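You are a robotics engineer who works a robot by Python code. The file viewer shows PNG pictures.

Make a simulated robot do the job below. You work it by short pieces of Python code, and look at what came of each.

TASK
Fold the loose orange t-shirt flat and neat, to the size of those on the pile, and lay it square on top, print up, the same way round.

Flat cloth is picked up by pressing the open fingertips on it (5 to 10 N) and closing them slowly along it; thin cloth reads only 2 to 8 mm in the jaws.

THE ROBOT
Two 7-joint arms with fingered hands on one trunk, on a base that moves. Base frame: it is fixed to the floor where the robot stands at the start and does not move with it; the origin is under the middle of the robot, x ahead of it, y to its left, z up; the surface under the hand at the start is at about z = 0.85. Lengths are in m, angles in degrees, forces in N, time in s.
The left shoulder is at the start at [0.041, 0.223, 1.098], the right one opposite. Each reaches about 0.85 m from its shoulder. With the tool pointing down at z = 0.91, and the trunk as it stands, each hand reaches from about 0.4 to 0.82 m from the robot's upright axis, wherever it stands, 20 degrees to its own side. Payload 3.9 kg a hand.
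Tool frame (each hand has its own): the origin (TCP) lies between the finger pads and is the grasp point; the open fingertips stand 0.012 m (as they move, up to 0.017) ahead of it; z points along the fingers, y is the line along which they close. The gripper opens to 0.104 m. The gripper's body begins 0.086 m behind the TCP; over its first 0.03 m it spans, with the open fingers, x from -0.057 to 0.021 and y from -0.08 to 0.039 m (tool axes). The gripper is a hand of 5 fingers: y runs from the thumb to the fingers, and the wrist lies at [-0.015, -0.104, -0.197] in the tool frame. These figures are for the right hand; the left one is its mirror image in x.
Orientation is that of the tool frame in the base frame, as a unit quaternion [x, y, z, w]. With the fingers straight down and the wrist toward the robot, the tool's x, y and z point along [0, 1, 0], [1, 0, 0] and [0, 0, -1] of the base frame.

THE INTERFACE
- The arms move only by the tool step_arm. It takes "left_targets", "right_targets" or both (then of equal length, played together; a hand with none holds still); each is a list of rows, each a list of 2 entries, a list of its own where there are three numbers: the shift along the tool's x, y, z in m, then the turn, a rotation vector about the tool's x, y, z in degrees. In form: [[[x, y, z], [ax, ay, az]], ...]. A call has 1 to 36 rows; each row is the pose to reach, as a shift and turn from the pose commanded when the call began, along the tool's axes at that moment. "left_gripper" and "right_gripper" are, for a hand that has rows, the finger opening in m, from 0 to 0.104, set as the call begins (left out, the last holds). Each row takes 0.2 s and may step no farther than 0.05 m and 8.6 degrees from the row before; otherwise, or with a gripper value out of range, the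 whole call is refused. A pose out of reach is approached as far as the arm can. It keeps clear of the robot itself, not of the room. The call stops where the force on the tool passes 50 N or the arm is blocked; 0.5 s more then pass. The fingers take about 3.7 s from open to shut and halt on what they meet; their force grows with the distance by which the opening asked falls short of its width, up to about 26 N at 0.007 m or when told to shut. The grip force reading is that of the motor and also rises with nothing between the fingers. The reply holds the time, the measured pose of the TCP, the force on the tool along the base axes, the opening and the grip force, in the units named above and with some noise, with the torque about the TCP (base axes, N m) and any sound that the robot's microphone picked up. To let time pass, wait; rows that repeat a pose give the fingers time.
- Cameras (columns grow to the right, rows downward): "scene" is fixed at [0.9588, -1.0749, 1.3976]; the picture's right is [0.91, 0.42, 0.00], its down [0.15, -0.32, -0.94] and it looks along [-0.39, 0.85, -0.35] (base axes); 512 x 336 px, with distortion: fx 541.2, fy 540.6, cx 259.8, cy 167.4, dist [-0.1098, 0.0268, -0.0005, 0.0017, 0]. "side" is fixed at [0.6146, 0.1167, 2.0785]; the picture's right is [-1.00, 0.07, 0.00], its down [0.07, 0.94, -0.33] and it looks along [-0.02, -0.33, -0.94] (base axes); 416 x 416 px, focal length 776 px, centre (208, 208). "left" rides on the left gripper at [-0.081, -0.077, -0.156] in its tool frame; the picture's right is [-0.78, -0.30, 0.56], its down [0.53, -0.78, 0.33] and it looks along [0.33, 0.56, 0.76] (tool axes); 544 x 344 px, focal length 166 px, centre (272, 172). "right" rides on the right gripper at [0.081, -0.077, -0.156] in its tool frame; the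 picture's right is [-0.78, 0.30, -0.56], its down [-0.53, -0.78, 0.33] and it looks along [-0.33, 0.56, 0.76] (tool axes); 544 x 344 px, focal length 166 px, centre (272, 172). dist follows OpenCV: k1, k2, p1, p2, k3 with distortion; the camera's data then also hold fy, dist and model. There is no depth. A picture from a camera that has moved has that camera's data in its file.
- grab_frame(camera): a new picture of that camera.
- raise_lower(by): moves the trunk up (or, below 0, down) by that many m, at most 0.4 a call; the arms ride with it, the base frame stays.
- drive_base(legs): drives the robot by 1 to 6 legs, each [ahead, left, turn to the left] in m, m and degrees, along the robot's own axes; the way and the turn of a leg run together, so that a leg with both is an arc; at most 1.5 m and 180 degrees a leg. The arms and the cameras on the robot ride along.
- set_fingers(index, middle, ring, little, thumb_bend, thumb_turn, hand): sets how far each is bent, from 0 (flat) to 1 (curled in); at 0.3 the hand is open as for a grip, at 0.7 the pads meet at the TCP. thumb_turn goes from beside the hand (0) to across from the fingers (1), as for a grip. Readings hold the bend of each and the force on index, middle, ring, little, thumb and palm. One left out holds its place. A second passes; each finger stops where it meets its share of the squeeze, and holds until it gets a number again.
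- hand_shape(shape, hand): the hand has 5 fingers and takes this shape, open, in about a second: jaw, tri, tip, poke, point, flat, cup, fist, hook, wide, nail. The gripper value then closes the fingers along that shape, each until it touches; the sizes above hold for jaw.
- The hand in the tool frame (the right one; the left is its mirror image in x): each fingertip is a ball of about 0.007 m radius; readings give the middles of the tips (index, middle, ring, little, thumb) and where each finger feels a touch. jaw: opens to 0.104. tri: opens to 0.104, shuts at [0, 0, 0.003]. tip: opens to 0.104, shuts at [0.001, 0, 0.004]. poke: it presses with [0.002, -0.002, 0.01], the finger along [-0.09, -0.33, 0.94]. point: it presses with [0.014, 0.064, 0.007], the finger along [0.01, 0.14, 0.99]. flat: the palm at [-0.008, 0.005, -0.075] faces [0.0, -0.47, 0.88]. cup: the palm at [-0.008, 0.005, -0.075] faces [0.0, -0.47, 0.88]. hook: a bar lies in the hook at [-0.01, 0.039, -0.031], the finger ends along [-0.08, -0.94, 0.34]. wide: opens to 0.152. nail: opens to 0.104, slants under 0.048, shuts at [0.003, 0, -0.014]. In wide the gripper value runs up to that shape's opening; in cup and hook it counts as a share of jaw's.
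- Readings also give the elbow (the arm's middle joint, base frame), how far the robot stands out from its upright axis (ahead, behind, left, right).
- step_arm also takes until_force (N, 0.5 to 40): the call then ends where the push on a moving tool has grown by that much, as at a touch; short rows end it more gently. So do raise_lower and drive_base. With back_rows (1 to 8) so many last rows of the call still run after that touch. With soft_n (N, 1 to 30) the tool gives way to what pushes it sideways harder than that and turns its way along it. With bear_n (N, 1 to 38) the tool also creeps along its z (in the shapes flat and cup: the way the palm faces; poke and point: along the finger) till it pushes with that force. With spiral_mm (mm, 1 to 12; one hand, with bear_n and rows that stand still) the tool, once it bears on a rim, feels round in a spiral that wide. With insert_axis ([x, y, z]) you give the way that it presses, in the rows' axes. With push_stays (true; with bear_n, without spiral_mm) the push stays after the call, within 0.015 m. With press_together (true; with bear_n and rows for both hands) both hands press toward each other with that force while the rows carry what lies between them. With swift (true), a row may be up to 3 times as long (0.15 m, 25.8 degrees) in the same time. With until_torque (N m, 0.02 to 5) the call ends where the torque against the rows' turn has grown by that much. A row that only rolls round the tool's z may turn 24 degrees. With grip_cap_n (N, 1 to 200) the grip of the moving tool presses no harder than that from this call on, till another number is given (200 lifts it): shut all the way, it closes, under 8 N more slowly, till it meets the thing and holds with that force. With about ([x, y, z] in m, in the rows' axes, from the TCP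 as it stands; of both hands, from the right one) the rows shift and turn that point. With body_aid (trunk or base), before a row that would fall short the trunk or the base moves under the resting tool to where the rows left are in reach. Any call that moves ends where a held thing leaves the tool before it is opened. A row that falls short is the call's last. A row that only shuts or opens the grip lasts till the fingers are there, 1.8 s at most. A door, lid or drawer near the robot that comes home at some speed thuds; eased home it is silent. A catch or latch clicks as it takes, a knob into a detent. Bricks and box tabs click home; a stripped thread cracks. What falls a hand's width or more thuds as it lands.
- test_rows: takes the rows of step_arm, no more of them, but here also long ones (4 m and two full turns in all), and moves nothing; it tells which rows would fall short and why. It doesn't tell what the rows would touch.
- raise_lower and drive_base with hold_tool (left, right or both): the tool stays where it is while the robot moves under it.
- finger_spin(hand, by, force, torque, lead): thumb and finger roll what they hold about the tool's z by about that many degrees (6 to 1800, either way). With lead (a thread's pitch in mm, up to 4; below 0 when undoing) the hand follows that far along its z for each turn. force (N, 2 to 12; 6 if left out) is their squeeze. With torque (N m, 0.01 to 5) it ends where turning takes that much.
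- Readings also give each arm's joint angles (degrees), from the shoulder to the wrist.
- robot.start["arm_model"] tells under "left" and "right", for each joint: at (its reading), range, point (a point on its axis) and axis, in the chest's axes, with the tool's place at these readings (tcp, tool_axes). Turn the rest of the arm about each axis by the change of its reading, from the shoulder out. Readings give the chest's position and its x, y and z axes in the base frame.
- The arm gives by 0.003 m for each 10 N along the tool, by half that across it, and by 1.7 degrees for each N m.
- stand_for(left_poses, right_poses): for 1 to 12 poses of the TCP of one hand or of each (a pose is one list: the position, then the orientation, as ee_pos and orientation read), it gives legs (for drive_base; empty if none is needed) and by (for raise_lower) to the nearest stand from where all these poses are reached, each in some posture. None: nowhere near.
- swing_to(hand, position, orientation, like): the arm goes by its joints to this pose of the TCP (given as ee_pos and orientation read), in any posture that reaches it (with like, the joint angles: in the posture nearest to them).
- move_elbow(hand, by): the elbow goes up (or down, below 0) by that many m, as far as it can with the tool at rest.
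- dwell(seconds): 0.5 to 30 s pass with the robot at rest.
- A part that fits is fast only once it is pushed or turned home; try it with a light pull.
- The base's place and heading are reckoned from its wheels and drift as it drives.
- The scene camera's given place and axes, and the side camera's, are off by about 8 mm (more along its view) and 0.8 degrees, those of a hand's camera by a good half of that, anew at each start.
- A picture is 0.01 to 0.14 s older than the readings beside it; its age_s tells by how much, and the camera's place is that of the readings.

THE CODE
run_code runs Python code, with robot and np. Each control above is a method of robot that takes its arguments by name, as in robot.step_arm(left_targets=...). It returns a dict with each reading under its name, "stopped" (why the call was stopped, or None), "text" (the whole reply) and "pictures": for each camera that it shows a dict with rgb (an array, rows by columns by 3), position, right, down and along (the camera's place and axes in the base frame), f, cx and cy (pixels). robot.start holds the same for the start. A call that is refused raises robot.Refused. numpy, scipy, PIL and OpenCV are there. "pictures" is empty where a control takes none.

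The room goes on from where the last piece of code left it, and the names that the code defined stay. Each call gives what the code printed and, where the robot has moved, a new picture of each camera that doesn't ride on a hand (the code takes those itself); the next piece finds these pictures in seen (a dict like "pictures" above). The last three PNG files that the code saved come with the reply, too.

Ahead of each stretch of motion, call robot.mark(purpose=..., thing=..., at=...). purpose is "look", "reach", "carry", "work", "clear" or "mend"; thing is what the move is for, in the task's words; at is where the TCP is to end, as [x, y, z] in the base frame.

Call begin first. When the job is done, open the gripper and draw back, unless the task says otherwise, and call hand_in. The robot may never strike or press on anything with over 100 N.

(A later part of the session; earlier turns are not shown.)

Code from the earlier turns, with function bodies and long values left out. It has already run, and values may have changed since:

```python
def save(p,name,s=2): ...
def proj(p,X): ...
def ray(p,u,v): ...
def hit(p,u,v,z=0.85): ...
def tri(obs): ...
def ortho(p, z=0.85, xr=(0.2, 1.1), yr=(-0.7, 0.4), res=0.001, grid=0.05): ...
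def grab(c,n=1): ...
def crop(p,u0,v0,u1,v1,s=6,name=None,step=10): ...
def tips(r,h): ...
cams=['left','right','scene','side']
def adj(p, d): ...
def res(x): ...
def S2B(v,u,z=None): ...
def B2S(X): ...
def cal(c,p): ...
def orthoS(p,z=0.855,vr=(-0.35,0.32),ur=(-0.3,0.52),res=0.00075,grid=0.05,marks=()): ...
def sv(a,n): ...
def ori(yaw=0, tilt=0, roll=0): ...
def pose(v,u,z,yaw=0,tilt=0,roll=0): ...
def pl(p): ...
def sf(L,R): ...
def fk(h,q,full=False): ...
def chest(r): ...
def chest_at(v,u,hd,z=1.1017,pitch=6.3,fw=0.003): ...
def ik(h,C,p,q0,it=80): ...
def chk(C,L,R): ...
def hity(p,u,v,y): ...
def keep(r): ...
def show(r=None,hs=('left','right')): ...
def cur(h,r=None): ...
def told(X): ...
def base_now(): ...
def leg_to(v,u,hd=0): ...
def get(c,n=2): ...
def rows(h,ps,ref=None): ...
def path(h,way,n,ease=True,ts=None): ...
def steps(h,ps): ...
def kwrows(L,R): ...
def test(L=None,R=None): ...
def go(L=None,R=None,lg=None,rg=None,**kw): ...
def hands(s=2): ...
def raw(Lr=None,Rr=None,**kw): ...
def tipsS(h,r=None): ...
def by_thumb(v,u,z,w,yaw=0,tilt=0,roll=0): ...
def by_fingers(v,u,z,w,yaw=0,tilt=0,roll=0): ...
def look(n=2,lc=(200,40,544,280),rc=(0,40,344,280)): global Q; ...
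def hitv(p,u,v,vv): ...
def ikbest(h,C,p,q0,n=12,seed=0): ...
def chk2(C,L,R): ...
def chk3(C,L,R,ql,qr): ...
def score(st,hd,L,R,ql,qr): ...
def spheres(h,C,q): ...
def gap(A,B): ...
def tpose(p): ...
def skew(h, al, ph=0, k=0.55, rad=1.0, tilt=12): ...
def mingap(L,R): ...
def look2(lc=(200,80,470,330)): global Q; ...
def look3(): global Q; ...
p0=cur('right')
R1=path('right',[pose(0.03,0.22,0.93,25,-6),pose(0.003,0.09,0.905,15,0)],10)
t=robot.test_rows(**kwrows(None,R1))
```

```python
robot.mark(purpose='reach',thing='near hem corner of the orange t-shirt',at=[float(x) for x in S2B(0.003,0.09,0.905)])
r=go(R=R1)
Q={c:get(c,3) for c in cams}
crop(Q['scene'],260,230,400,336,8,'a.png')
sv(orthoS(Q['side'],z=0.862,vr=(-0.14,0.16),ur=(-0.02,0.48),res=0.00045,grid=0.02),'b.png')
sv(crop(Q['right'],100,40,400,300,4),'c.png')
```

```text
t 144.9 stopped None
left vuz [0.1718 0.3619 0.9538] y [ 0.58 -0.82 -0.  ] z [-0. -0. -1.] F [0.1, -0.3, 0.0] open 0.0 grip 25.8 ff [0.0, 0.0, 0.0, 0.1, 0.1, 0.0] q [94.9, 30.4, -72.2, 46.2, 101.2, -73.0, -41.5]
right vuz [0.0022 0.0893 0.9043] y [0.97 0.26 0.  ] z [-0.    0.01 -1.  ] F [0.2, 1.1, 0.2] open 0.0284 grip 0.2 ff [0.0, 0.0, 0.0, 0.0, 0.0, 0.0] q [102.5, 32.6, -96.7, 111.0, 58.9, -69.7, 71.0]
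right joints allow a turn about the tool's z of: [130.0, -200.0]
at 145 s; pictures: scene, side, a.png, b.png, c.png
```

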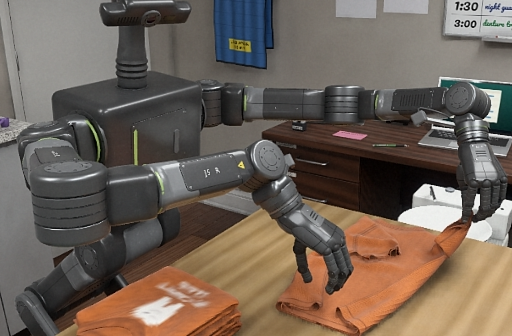

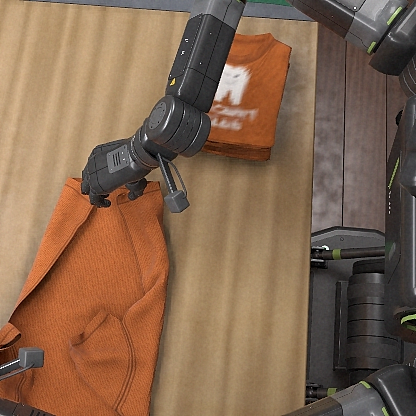

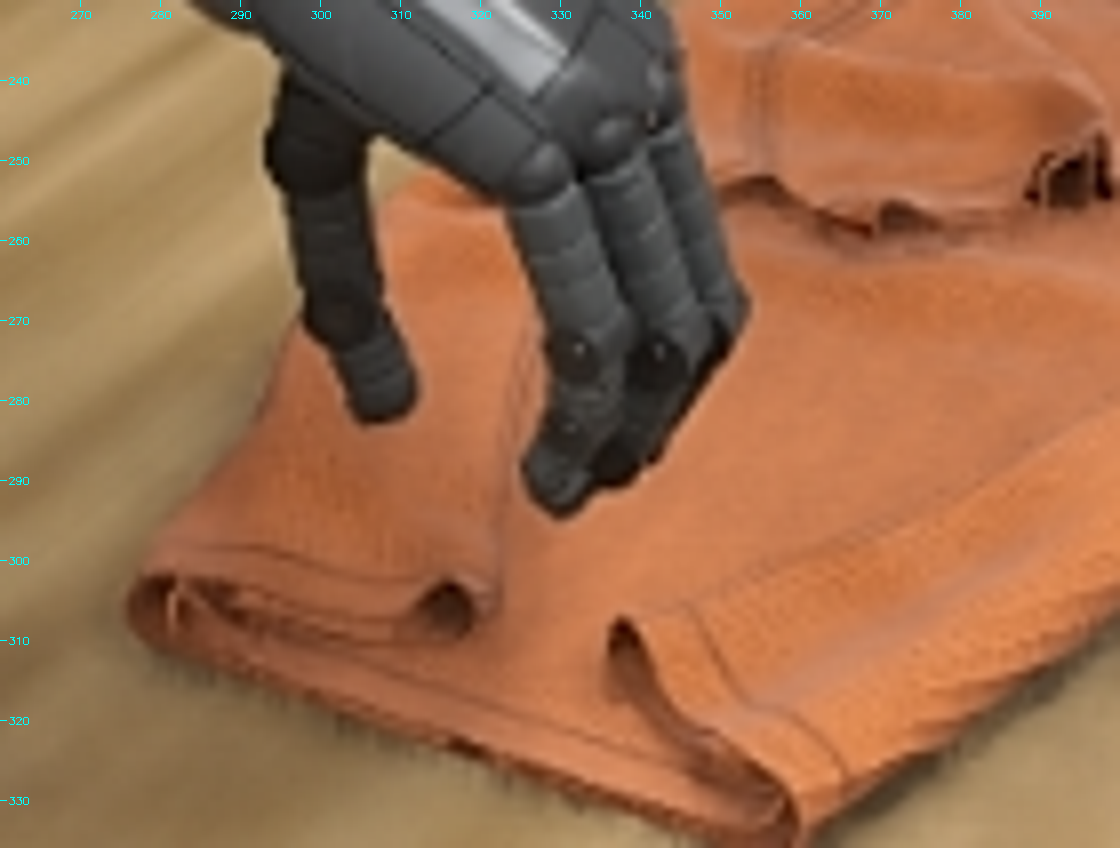

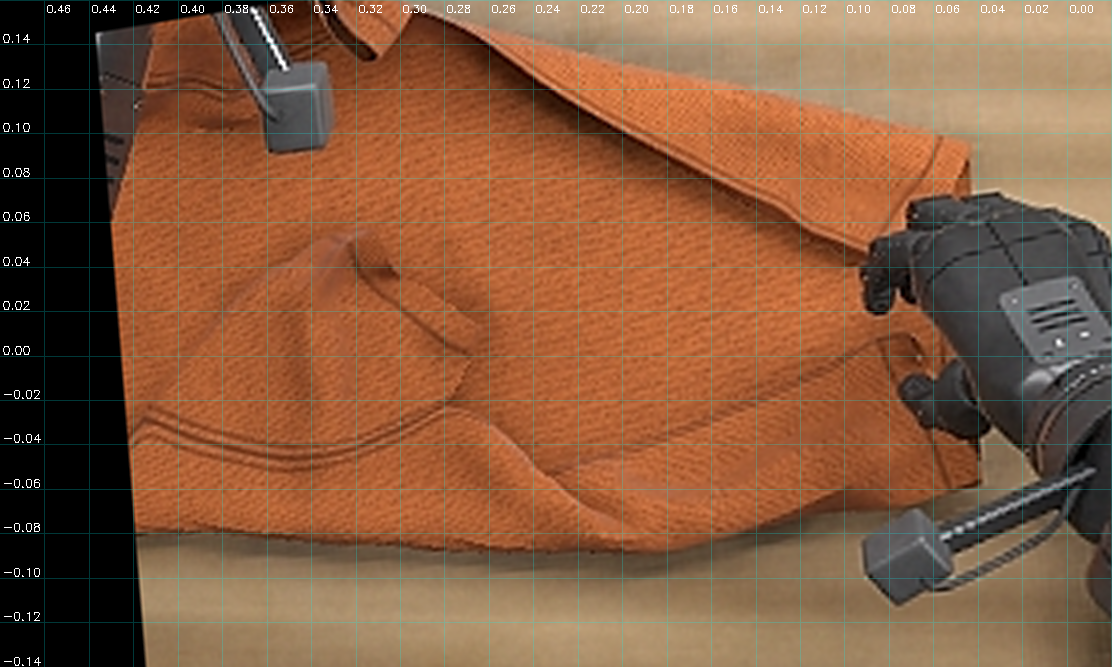

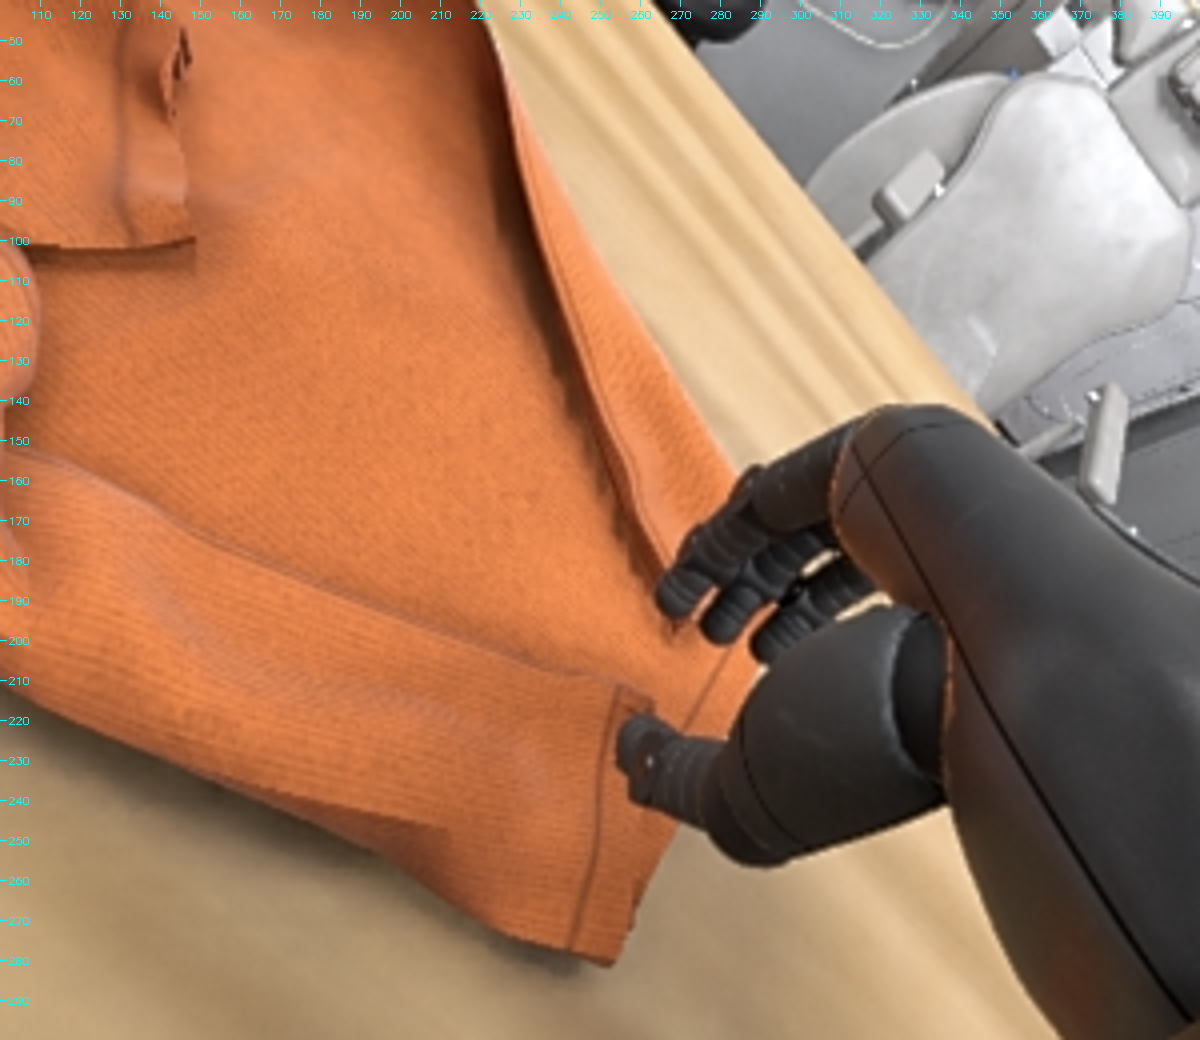

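```python
crop(Q['side'],100,175,170,235,14,'a.png',step=5)
crop(Q['right'],225,185,295,245,14,'b.png',step=5)
for z in (0.86,0.865,0.87,0.875):
    print(z,np.round(B2S(hit(Q['scene'],316.5,302.5,z)),4),np.round(B2S(hit(Q['right'],258,214,z)),4))
```

```text
0.86 [-0.0031  0.083   0.86  ] [0.0076 0.0798 0.86  ]
0.865 [4.00e-04 7.65e-02 8.65e-01] [0.0051 0.0815 0.865 ]
0.87 [0.0038 0.0699 0.87  ] [0.0027 0.0831 0.87  ]
0.875 [0.0073 0.0633 0.875 ] [3.00e-04 8.48e-02 8.75e-01]
at 145 s; pictures: a.png, b.png
```

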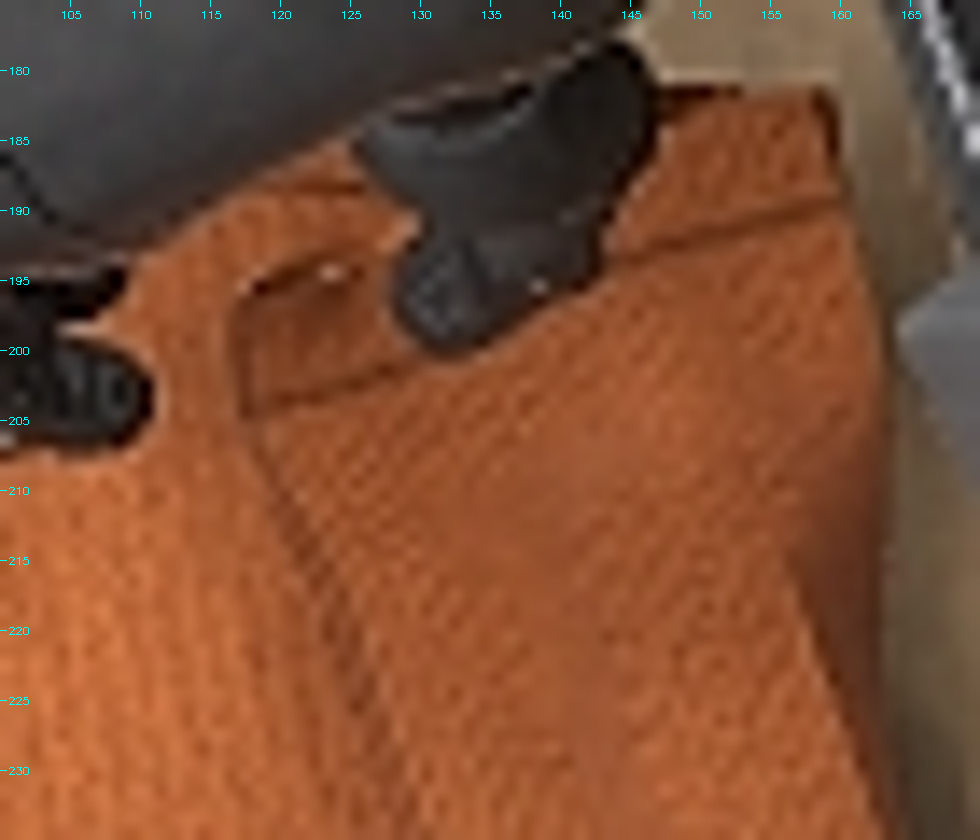

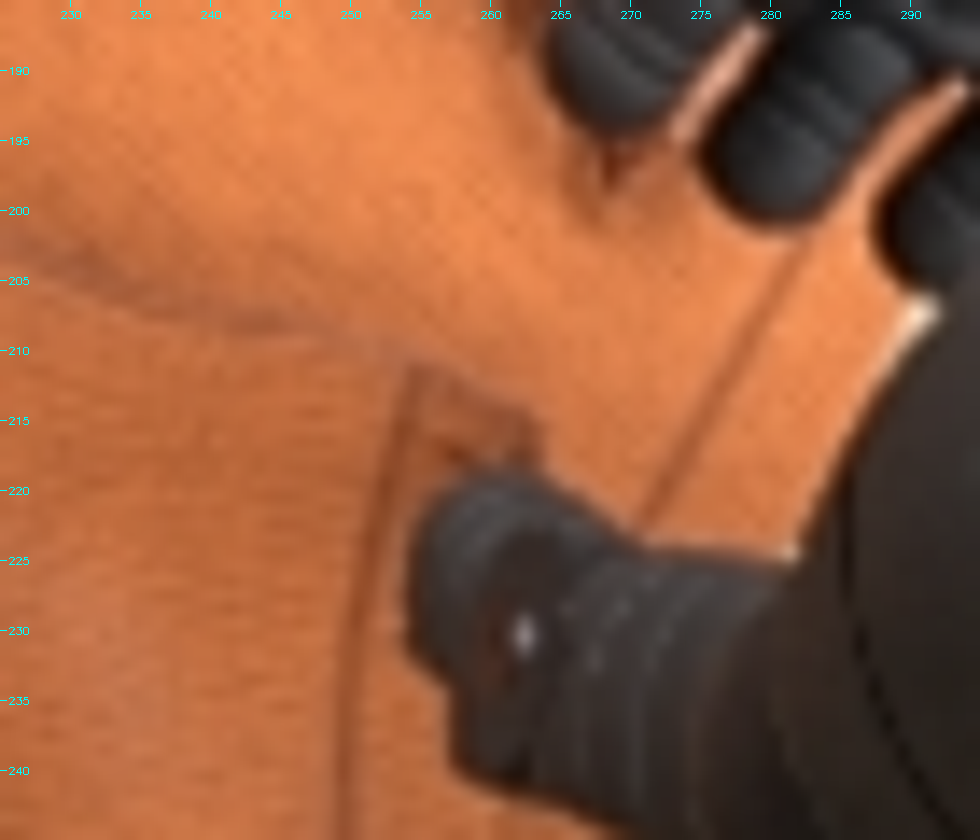

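```python
robot.mark(purpose='reach',thing='near hem corner of the orange t-shirt',at=[float(x) for x in S2B(0.001,0.081,0.868)])
pp=pose(0.001,0.081,0.868,15,-2)
R1=path('right',[pose(0.001,0.082,0.885,15,-1),pp],5)
r=go(R=R1,rg=0.022)
print(np.round(tipsS('right'),4))
r=go(R=[pp]*5,rg=0.0)
print(np.round(tipsS('right'),4))
Q={c:get(c,3) for c in cams}
crop(Q['scene'],260,230,400,336,8,'a.png')
sv(crop(Q['right'],170,120,340,290,6),'c.png')
```

```text
t 146.6 stopped None
left vuz [0.1718 0.3621 0.9539] y [ 0.58 -0.82 -0.  ] z [-0. -0. -1.] F [0.1, -0.2, -0.1] open 0.0 grip 25.9 ff [0.0, 0.0, 0.0, 0.0, 0.0, 0.1] q [94.9, 30.5, -72.2, 46.3, 101.2, -73.0, -41.5]
right vuz [0.0013 0.0803 0.8679] y [ 0.97  0.26 -0.04] z [-0.04 -0.02 -1.  ] F [0.0, 0.2, -0.3] open 0.02 grip 0.0 ff [0.0, 0.0, 0.0, 0.0, 0.0, 0.0] q [99.0, 32.8, -98.5, 109.8, 56.8, -68.4, 70.0]
right joints allow a turn about the tool's z of: [130.0, -200.0]
[[ 0.0163  0.0904  0.8629]
 [ 0.022   0.074   0.8631]
 [ 0.0272  0.0584  0.868 ]
 [ 0.0331  0.0446  0.8798]
 [-0.0171  0.0755  0.8657]]
t 148.1 stopped None
left vuz [0.1718 0.3621 0.9539] y [ 0.58 -0.82 -0.  ] z [-0. -0. -1.] F [0.0, -0.2, -0.1] open 0.0 grip 26.1 ff [0.0, 0.0, 0.0, 0.1, 0.1, 0.0] q [94.9, 30.5, -72.2, 46.3, 101.2, -73.0, -41.5]
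right vuz [0.0009 0.0811 0.8678] y [ 0.97  0.26 -0.04] z [-0.03 -0.01 -1.  ] F [0.0, 0.1, 0.1] open 0.0 grip 25.5 ff [0.0, 0.1, 0.1, 0.0, 0.0, 0.0] q [98.7, 33.1, -98.3, 110.0, 56.6, -67.9, 70.3]
right joints allow a turn about the tool's z of: [130.0, -200.0]
[[ 0.0046  0.0846  0.8623]
 [ 0.0055  0.0723  0.8624]
 [ 0.0077  0.0533  0.8666]
 [ 0.0151  0.04    0.8799]
 [-0.0058  0.0786  0.8641]]
at 148 s; pictures: scene, side, a.png, c.png
```

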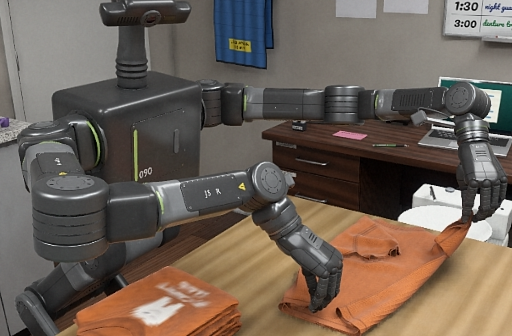

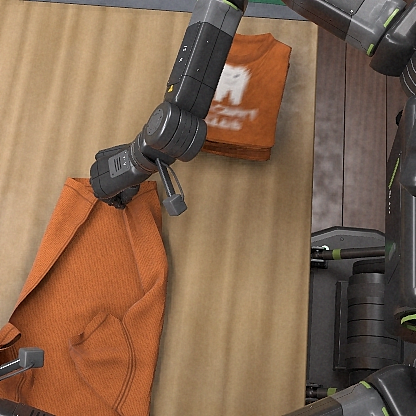

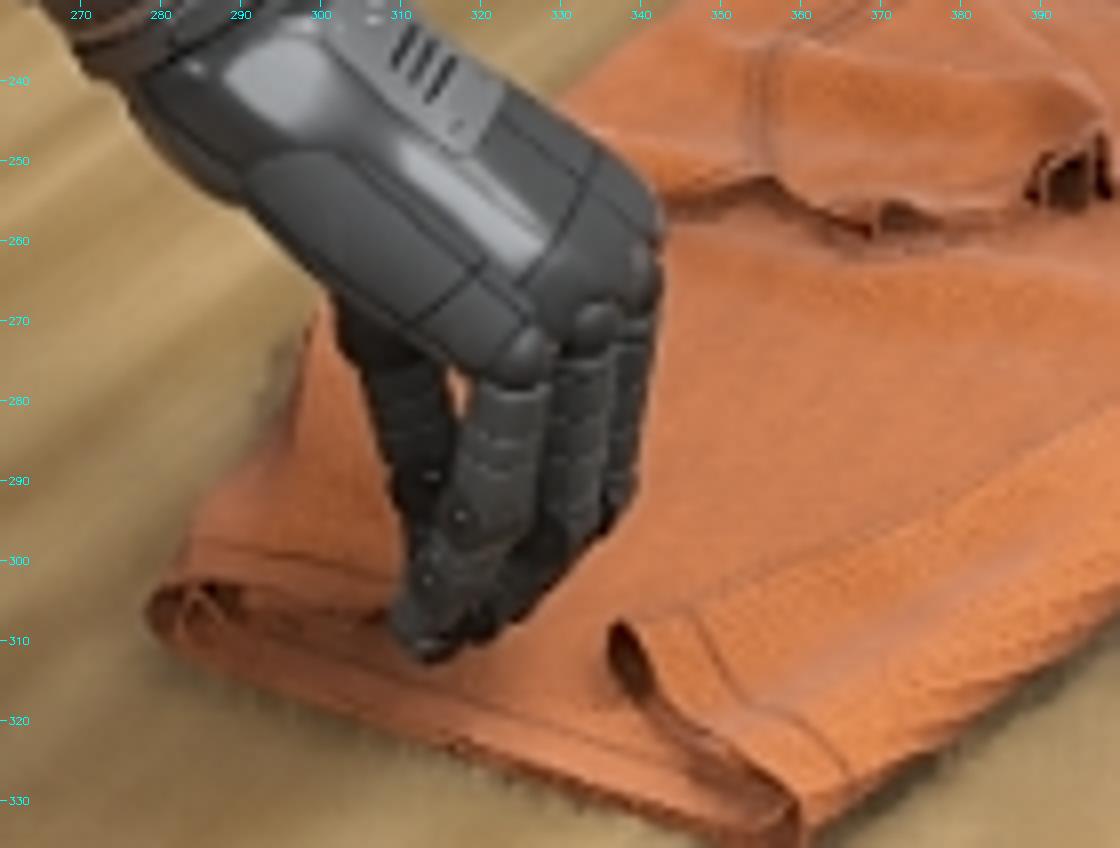

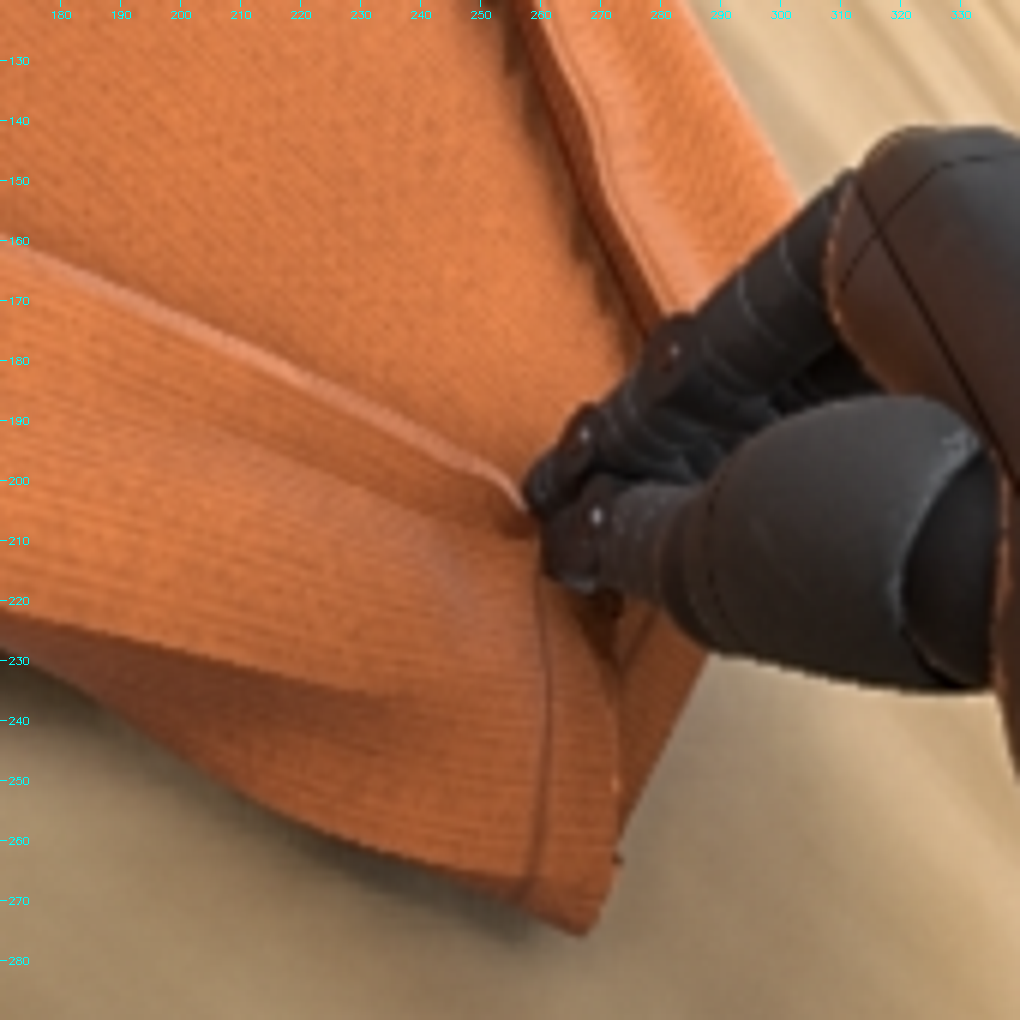

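```python
robot.mark(purpose='mend',thing='near flap of the orange t-shirt',at=[float(x) for x in S2B(-0.008,0.04,0.88)])
R1=path('right',[pose(-0.001,0.072,0.881,13,-2),pose(-0.008,0.04,0.882,6,-2)],8)
r=go(R=R1)
def look4():
    global Q
    Q={c:get(c,3) for c in cams}
    crop(Q['scene'],250,190,490,336,5,'a.png')
    sv(orthoS(Q['side'],z=0.862,vr=(-0.14,0.16),ur=(-0.02,0.48),res=0.00045,grid=0.02),'b.png')
    sv(orthoS(Q['right'],z=0.862,vr=(-0.14,0.16),ur=(-0.02,0.48),res=0.00045,grid=0.02),'c.png')
look4()
```

```text
t 150.5 stopped None
left vuz [0.1717 0.362  0.954 ] y [ 0.58 -0.82 -0.  ] z [-0. -0. -1.] F [0.1, -0.2, -0.1] open 0.0 grip 26.3 ff [0.0, 0.0, 0.1, 0.0, 0.0, 0.1] q [94.8, 30.4, -72.2, 46.1, 101.3, -72.9, -41.6]
right vuz [-0.0081  0.0403  0.882 ] y [ 0.99  0.11 -0.04] z [-0.04 -0.   -1.  ] F [0.0, 0.5, -0.4] open 0.0 grip 26.5 ff [0.0, 0.0, 0.0, 0.0, 0.0, 0.1] q [100.7, 38.5, -98.2, 114.8, 57.0, -73.0, 76.7]
right joints allow a turn about the tool's z of: [120.0, -210.0]
at 151 s; pictures: scene, side, a.png, b.png, c.png
```

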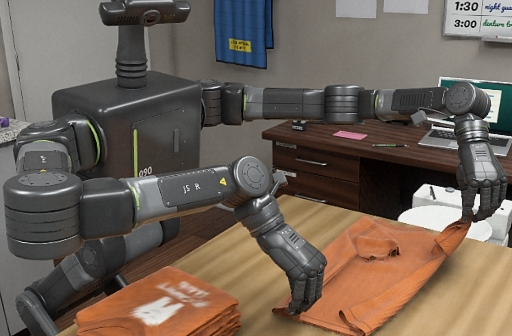

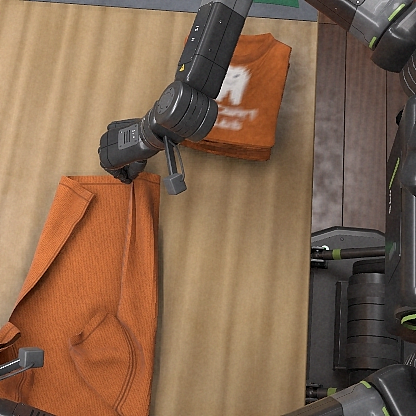

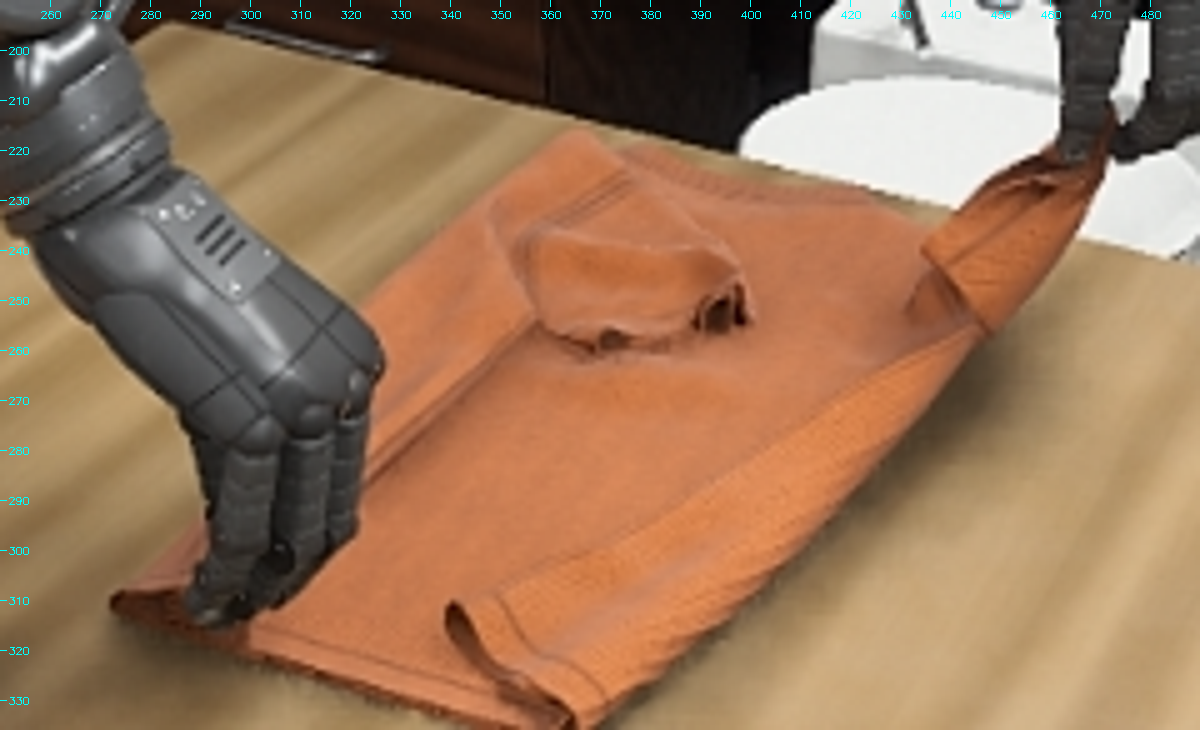

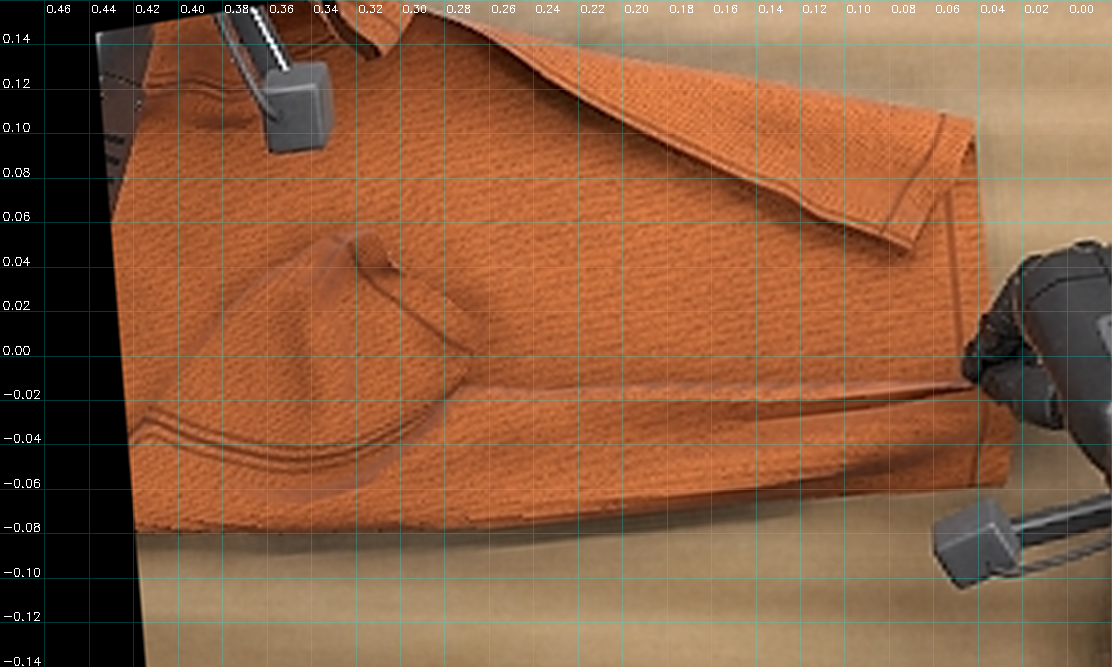

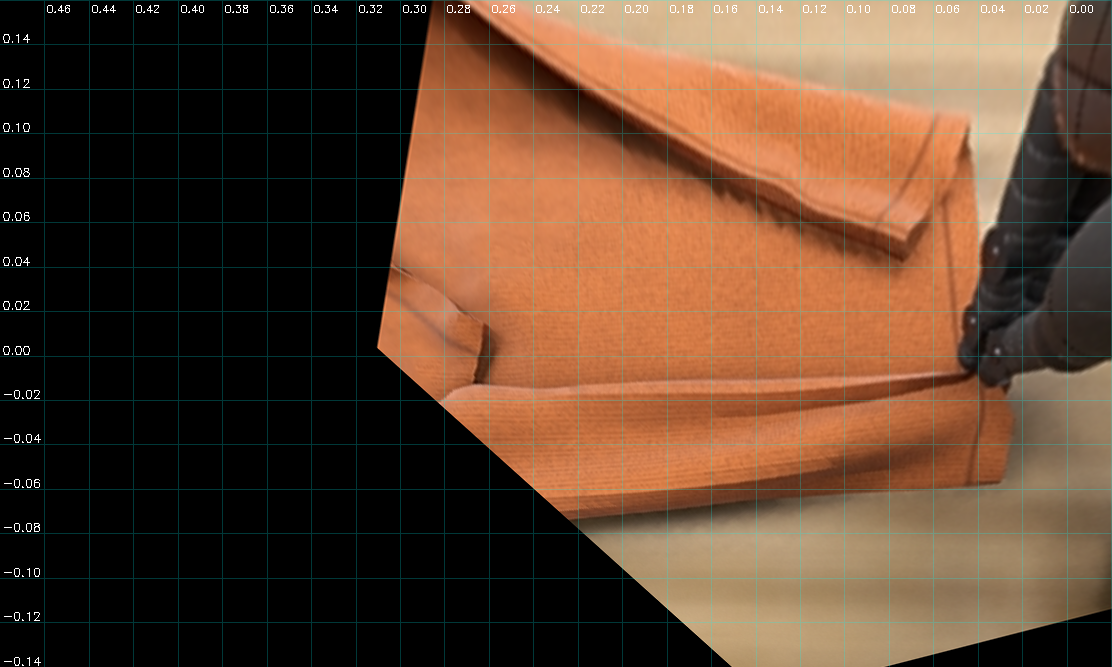

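```python
robot.mark(purpose='clear',thing='near hem corner of the orange t-shirt',at=[float(x) for x in S2B(0.005,0.045,0.905)])
pp=pose(0.001,0.037,0.869,4,-2)
r=go(R=path('right',[pp],4))
R1=[pp,pp,pose(0.001,0.037,0.871,4,-2),pose(0.001,0.037,0.877,4,-2),pose(0.002,0.038,0.888,2,-1),pose(0.006,0.042,0.902,-2,0),pose(0.02,0.055,0.914,-8,0)]
r=go(R=R1,rg=0.026)
look4()
crop(Q['right'],170,100,340,270,6,'c.png');
```

```text
t 152.0 stopped None
left vuz [0.1717 0.3619 0.9539] y [ 0.58 -0.82 -0.  ] z [-0. -0. -1.] F [0.2, -0.3, 0.0] open 0.0 grip 25.8 ff [0.0, 0.1, 0.0, 0.0, 0.0, 0.0] q [94.8, 30.4, -72.2, 46.1, 101.2, -72.9, -41.6]
right vuz [0.0012 0.0371 0.8695] y [ 1.    0.07 -0.04] z [-0.04 -0.   -1.  ] F [0.0, 0.8, -0.2] open 0.0 grip 26.3 ff [0.0, 0.0, 0.1, 0.1, 0.1, 0.0] q [99.2, 37.8, -98.8, 112.9, 54.9, -73.0, 78.2]
right joints allow a turn about the tool's z of: [120.0, -210.0]
t 154.0 stopped None
left vuz [0.1721 0.3626 0.9535] y [ 0.58 -0.82 -0.  ] z [-0. -0. -1.] F [0.1, -0.1, -0.2] open 0.0 grip 26.0 ff [0.0, 0.0, 0.0, 0.0, 0.0, 0.0] q [94.9, 30.5, -72.2, 46.3, 101.2, -73.0, -41.5]
right vuz [0.0203 0.0559 0.9137] y [ 0.99 -0.14  0.  ] z [ 0. -0. -1.] F [0.2, 0.1, -0.6] open 0.028 grip 0.1 ff [0.0, 0.0, 0.1, 0.0, 0.0, 0.1] q [103.7, 30.6, -96.4, 108.4, 57.8, -83.7, 89.0]
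right joints allow a turn about the tool's z of: [130.0, -220.0]
at 154 s; pictures: scene, side, a.png, b.png, c.png
```

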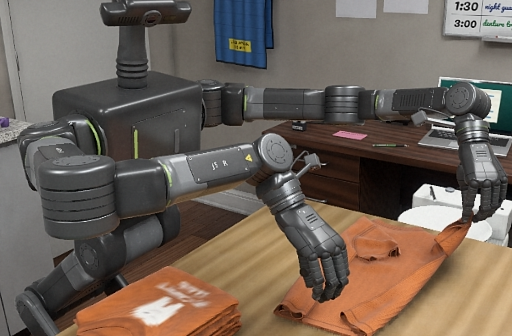

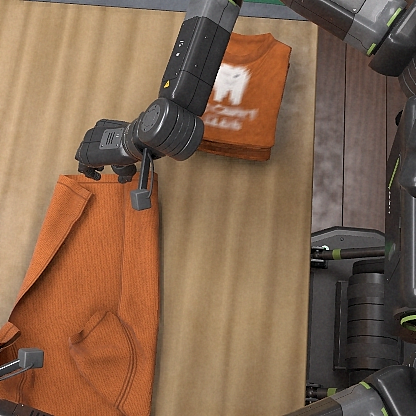

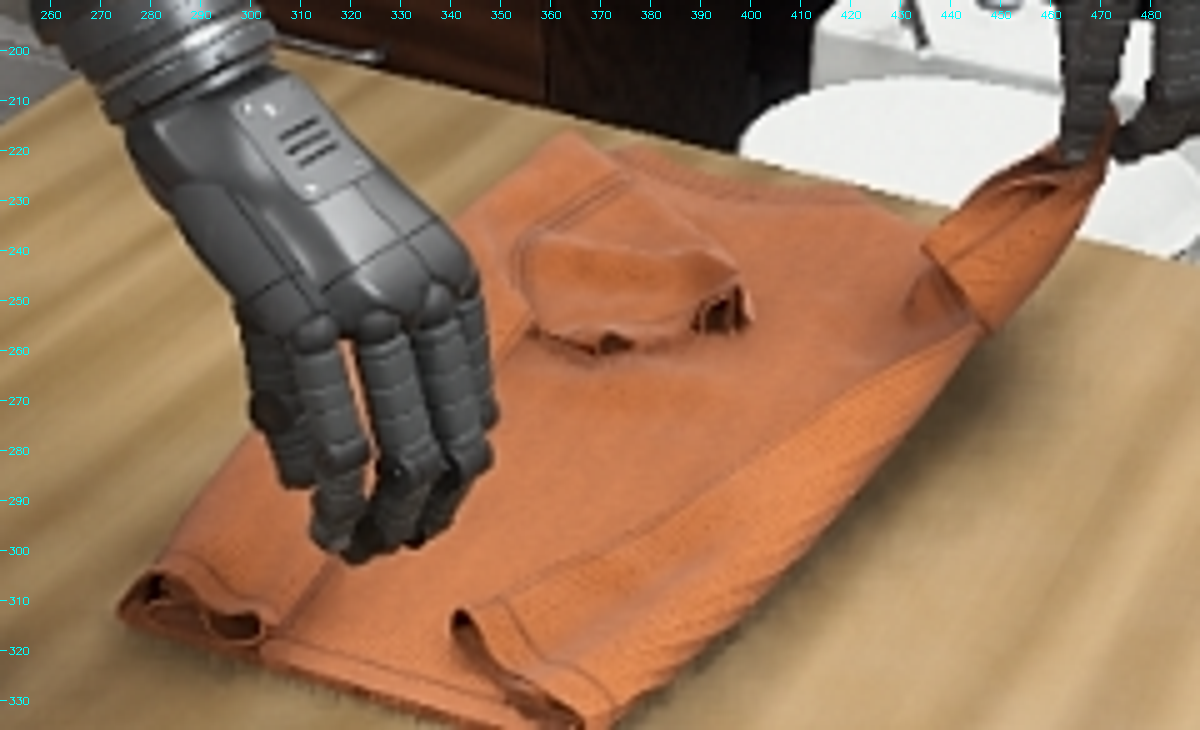

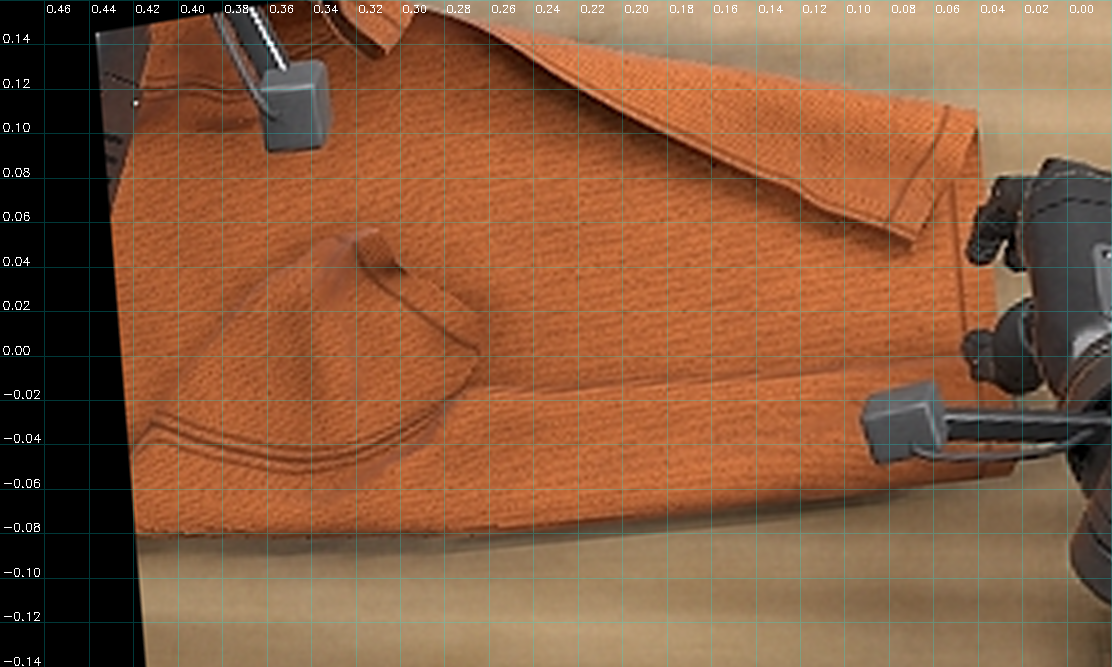

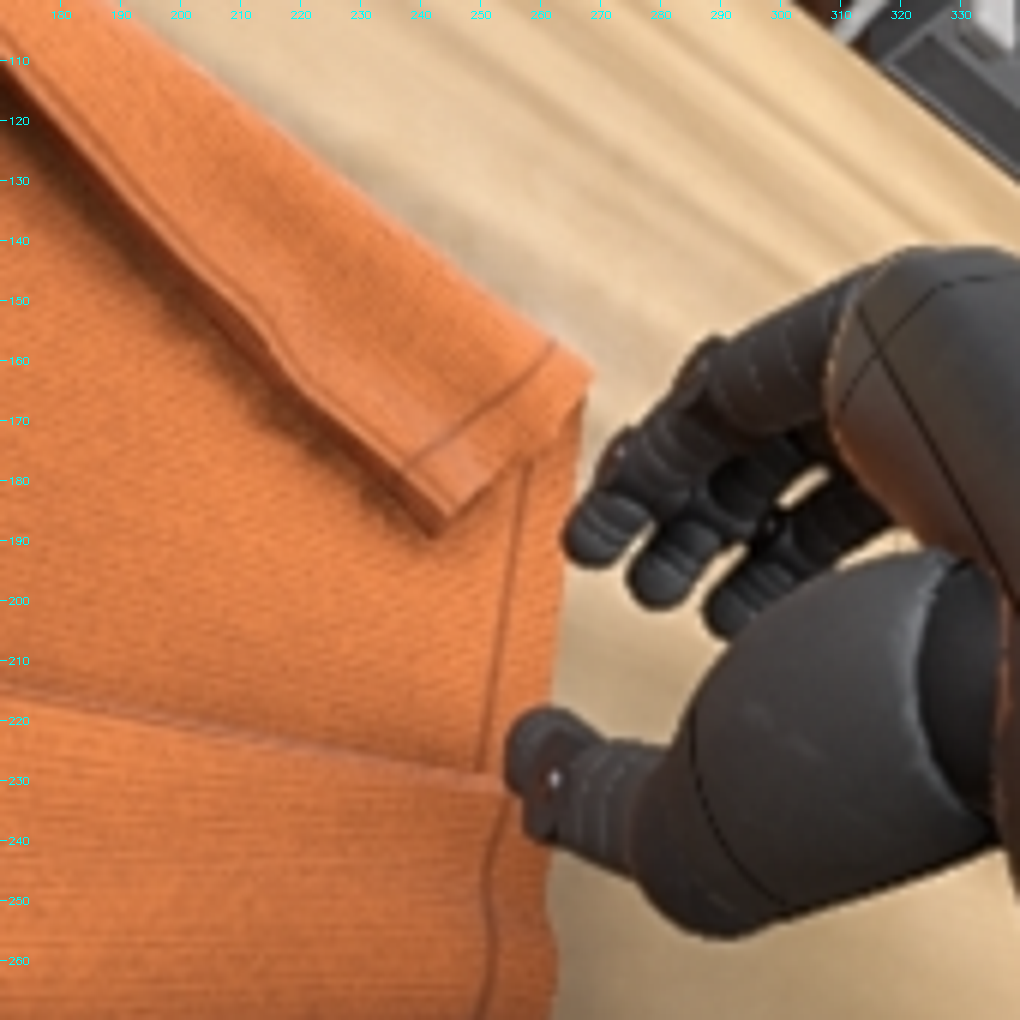

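```python
X=tri([(Q['right'],245,186),(Q['scene'],341.5,311.5)]);print(X)
try: print(B2S(X[0]))
except Exception as e: print(B2S(X))
crop(Q['left'],150,40,450,300,4,'a.png')
crop(Q['scene'],410,190,500,280,12,'b.png',step=5)
print(np.round(tipsS('left'),3))
print([ (j['range']) for j in robot.start['arm_model']['right']['joints']] if 'joints' in robot.start['arm_model']['right'] else robot.start['arm_model']['right'].keys())
```

```text
(array([ 0.75258868, -0.33849398,  0.86851562]), [array([0.2, 0.9]), array([ 0.8, -0.1])])
[0.05090917 0.0718092  0.86851562]
[[0.166 0.357 0.95 ]
 [0.182 0.37  0.949]
 [0.194 0.378 0.952]
 [0.209 0.386 0.965]
 [0.17  0.369 0.952]]
dict_keys(['at', 'range', 'point', 'axis', 'slides', 'tcp', 'tool_axes'])
at 154 s; pictures: a.png, b.png
```

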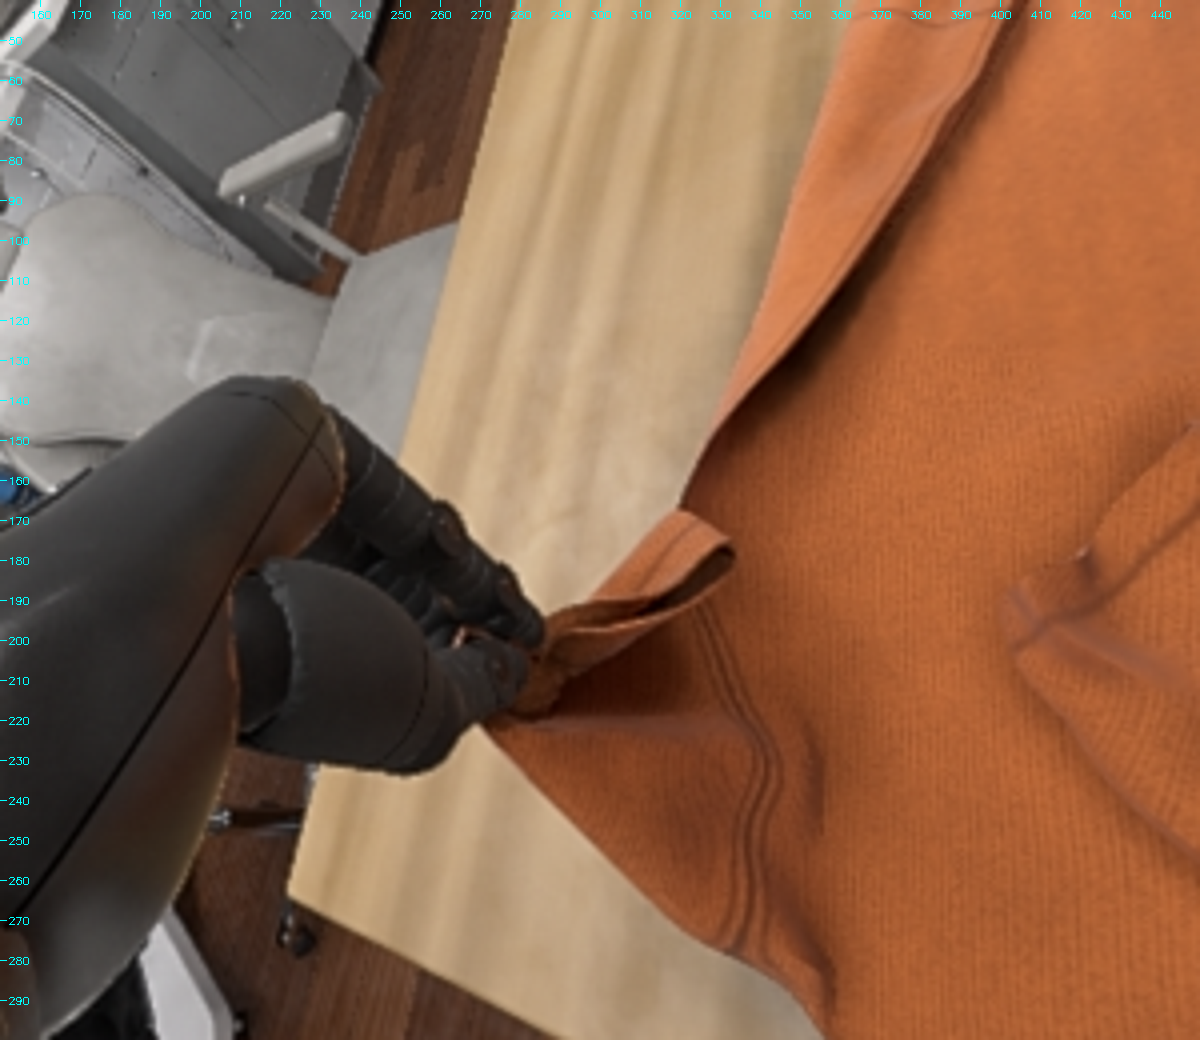

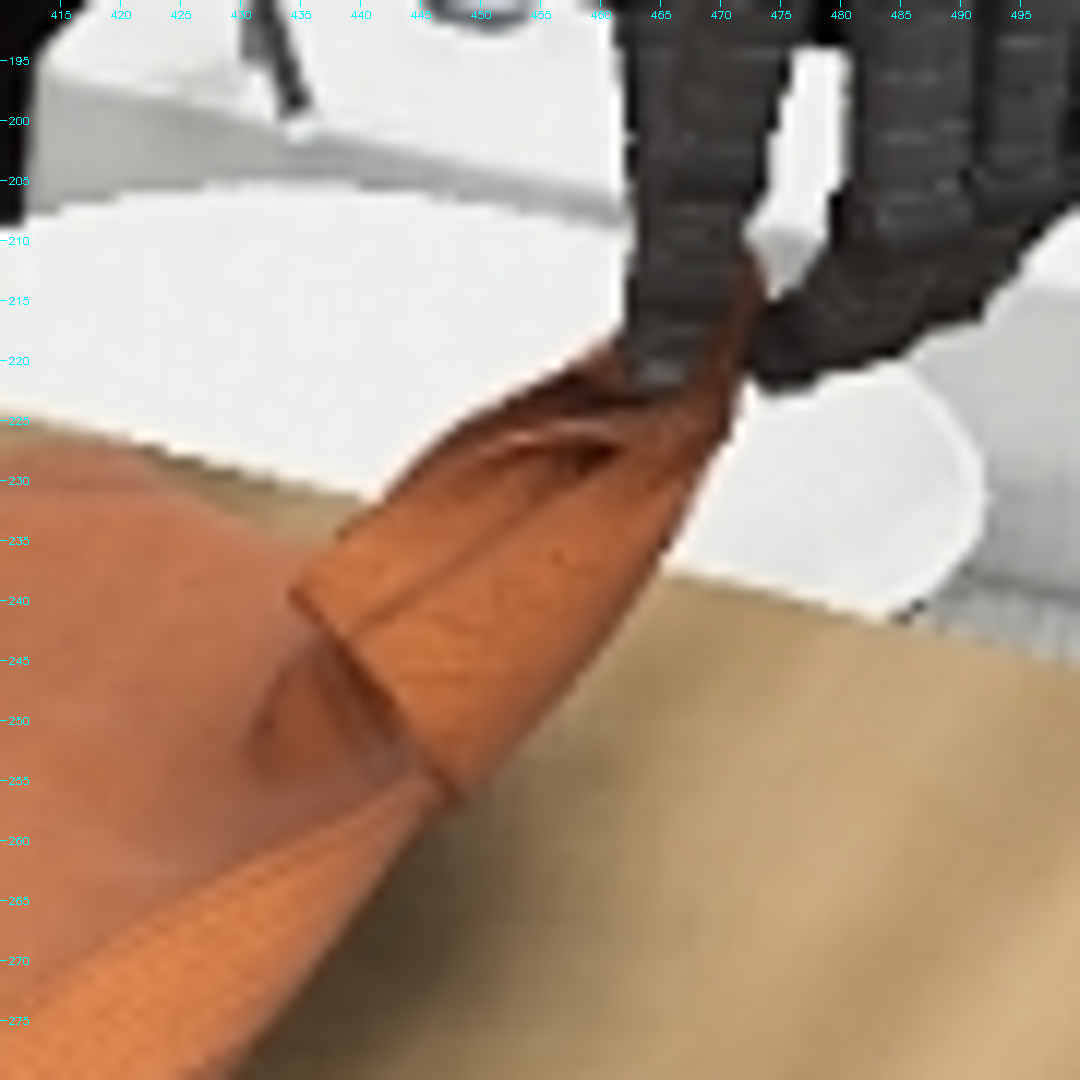

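```python
print(robot.start['arm_model']['right']['range'])
pp=pose(0.055,0.081,0.8685,-4,2)
R1=path('right',[pose(0.048,0.076,0.897,-5,1),pp],6)
print(steps('right',R1),robot.test_rows(**kwrows(None,R1))['text'][:300])
```

```text
[[-66.0, 170.0], [-23.0, 147.0], [-147.0, 147.0], [2.0, 144.0], [-164.0, 164.0], [-115.0, 115.0], [-172.0, 172.0]]
(np.float64(0.013), np.float64(1.2)) every row is in reach
right fingertips at the last pose, as now bent (base frame): [[0.779, -0.329, 0.866], [0.775, -0.346, 0.866], [0.772, -0.362, 0.87], [0.769, -0.377, 0.882], [0.738, -0.326, 0.865]]
at 154 s; pictures: scene, side
```

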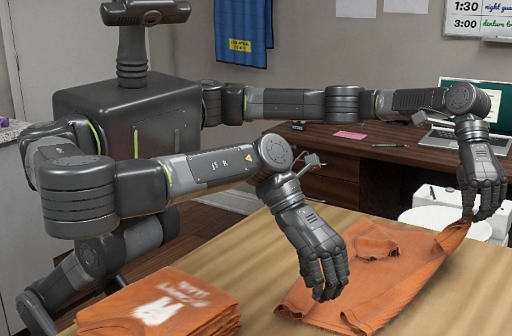

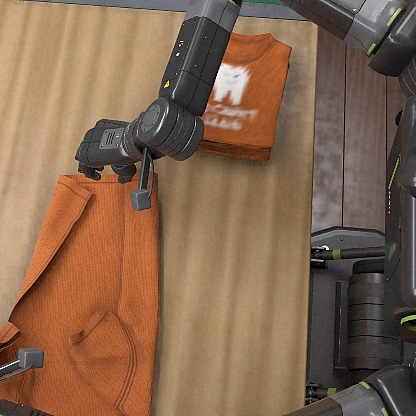

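```python
pp=pose(0.057,0.080,0.8685,-18,2)
R1=path('right',[pose(0.05,0.076,0.897,-15,1),pp],6)
print(steps('right',R1),robot.test_rows(**kwrows(None,R1))['text'][:30])
robot.mark(purpose='reach',thing='far hem corner of the orange t-shirt',at=[float(x) for x in pp[0]])
r=go(R=R1,rg=0.022)
r=go(R=[pp]*5,rg=0.0)
Q={c:get(c,3) for c in cams}
crop(Q['scene'],280,250,400,336,9,'a.png')
sv(crop(Q['right'],170,120,340,290,6),'c.png')
```

```text
(np.float64(0.014), np.float64(2.4)) every row is in reach
right fi
t 155.6 stopped None
left vuz [0.1718 0.3618 0.954 ] y [ 0.58 -0.82 -0.  ] z [-0. -0. -1.] F [0.2, -0.2, 0.0] open 0.0 grip 26.3 ff [0.0, 0.1, 0.0, 0.1, 0.0, 0.1] q [94.8, 30.4, -72.2, 46.2, 101.2, -72.9, -41.5]
right vuz [0.0565 0.0788 0.8686] y [ 0.95 -0.31  0.04] z [ 0.03 -0.01 -1.  ] F [-0.5, 0.0, -0.2] open 0.0204 grip 0.1 ff [0.1, 0.1, 0.1, 0.1, 0.0, 0.0] q [99.0, 21.4, -99.9, 96.8, 52.2, -84.5, 98.0]
right joints allow a turn about the tool's z of: [110.0, -170.0]
t 157.2 stopped None
left vuz [0.1719 0.3619 0.9539] y [ 0.58 -0.82 -0.  ] z [-0. -0. -1.] F [0.0, -0.2, -0.1] open 0.0 grip 26.2 ff [0.0, 0.0, 0.0, 0.0, 0.0, 0.1] q [94.8, 30.4, -72.2, 46.2, 101.2, -72.9, -41.5]
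right vuz [0.0572 0.0811 0.8689] y [ 0.95 -0.31  0.03] z [ 0.03 -0.01 -1.  ] F [-0.2, 0.2, -0.3] open 0.0 grip 25.7 ff [0.0, 0.1, 0.0, 0.0, 0.1, 0.1] q [98.9, 20.9, -99.8, 96.4, 52.3, -84.8, 98.1]
right joints allow a turn about the tool's z of: [110.0, -170.0]
at 158 s; pictures: scene, side, a.png, c.png
```

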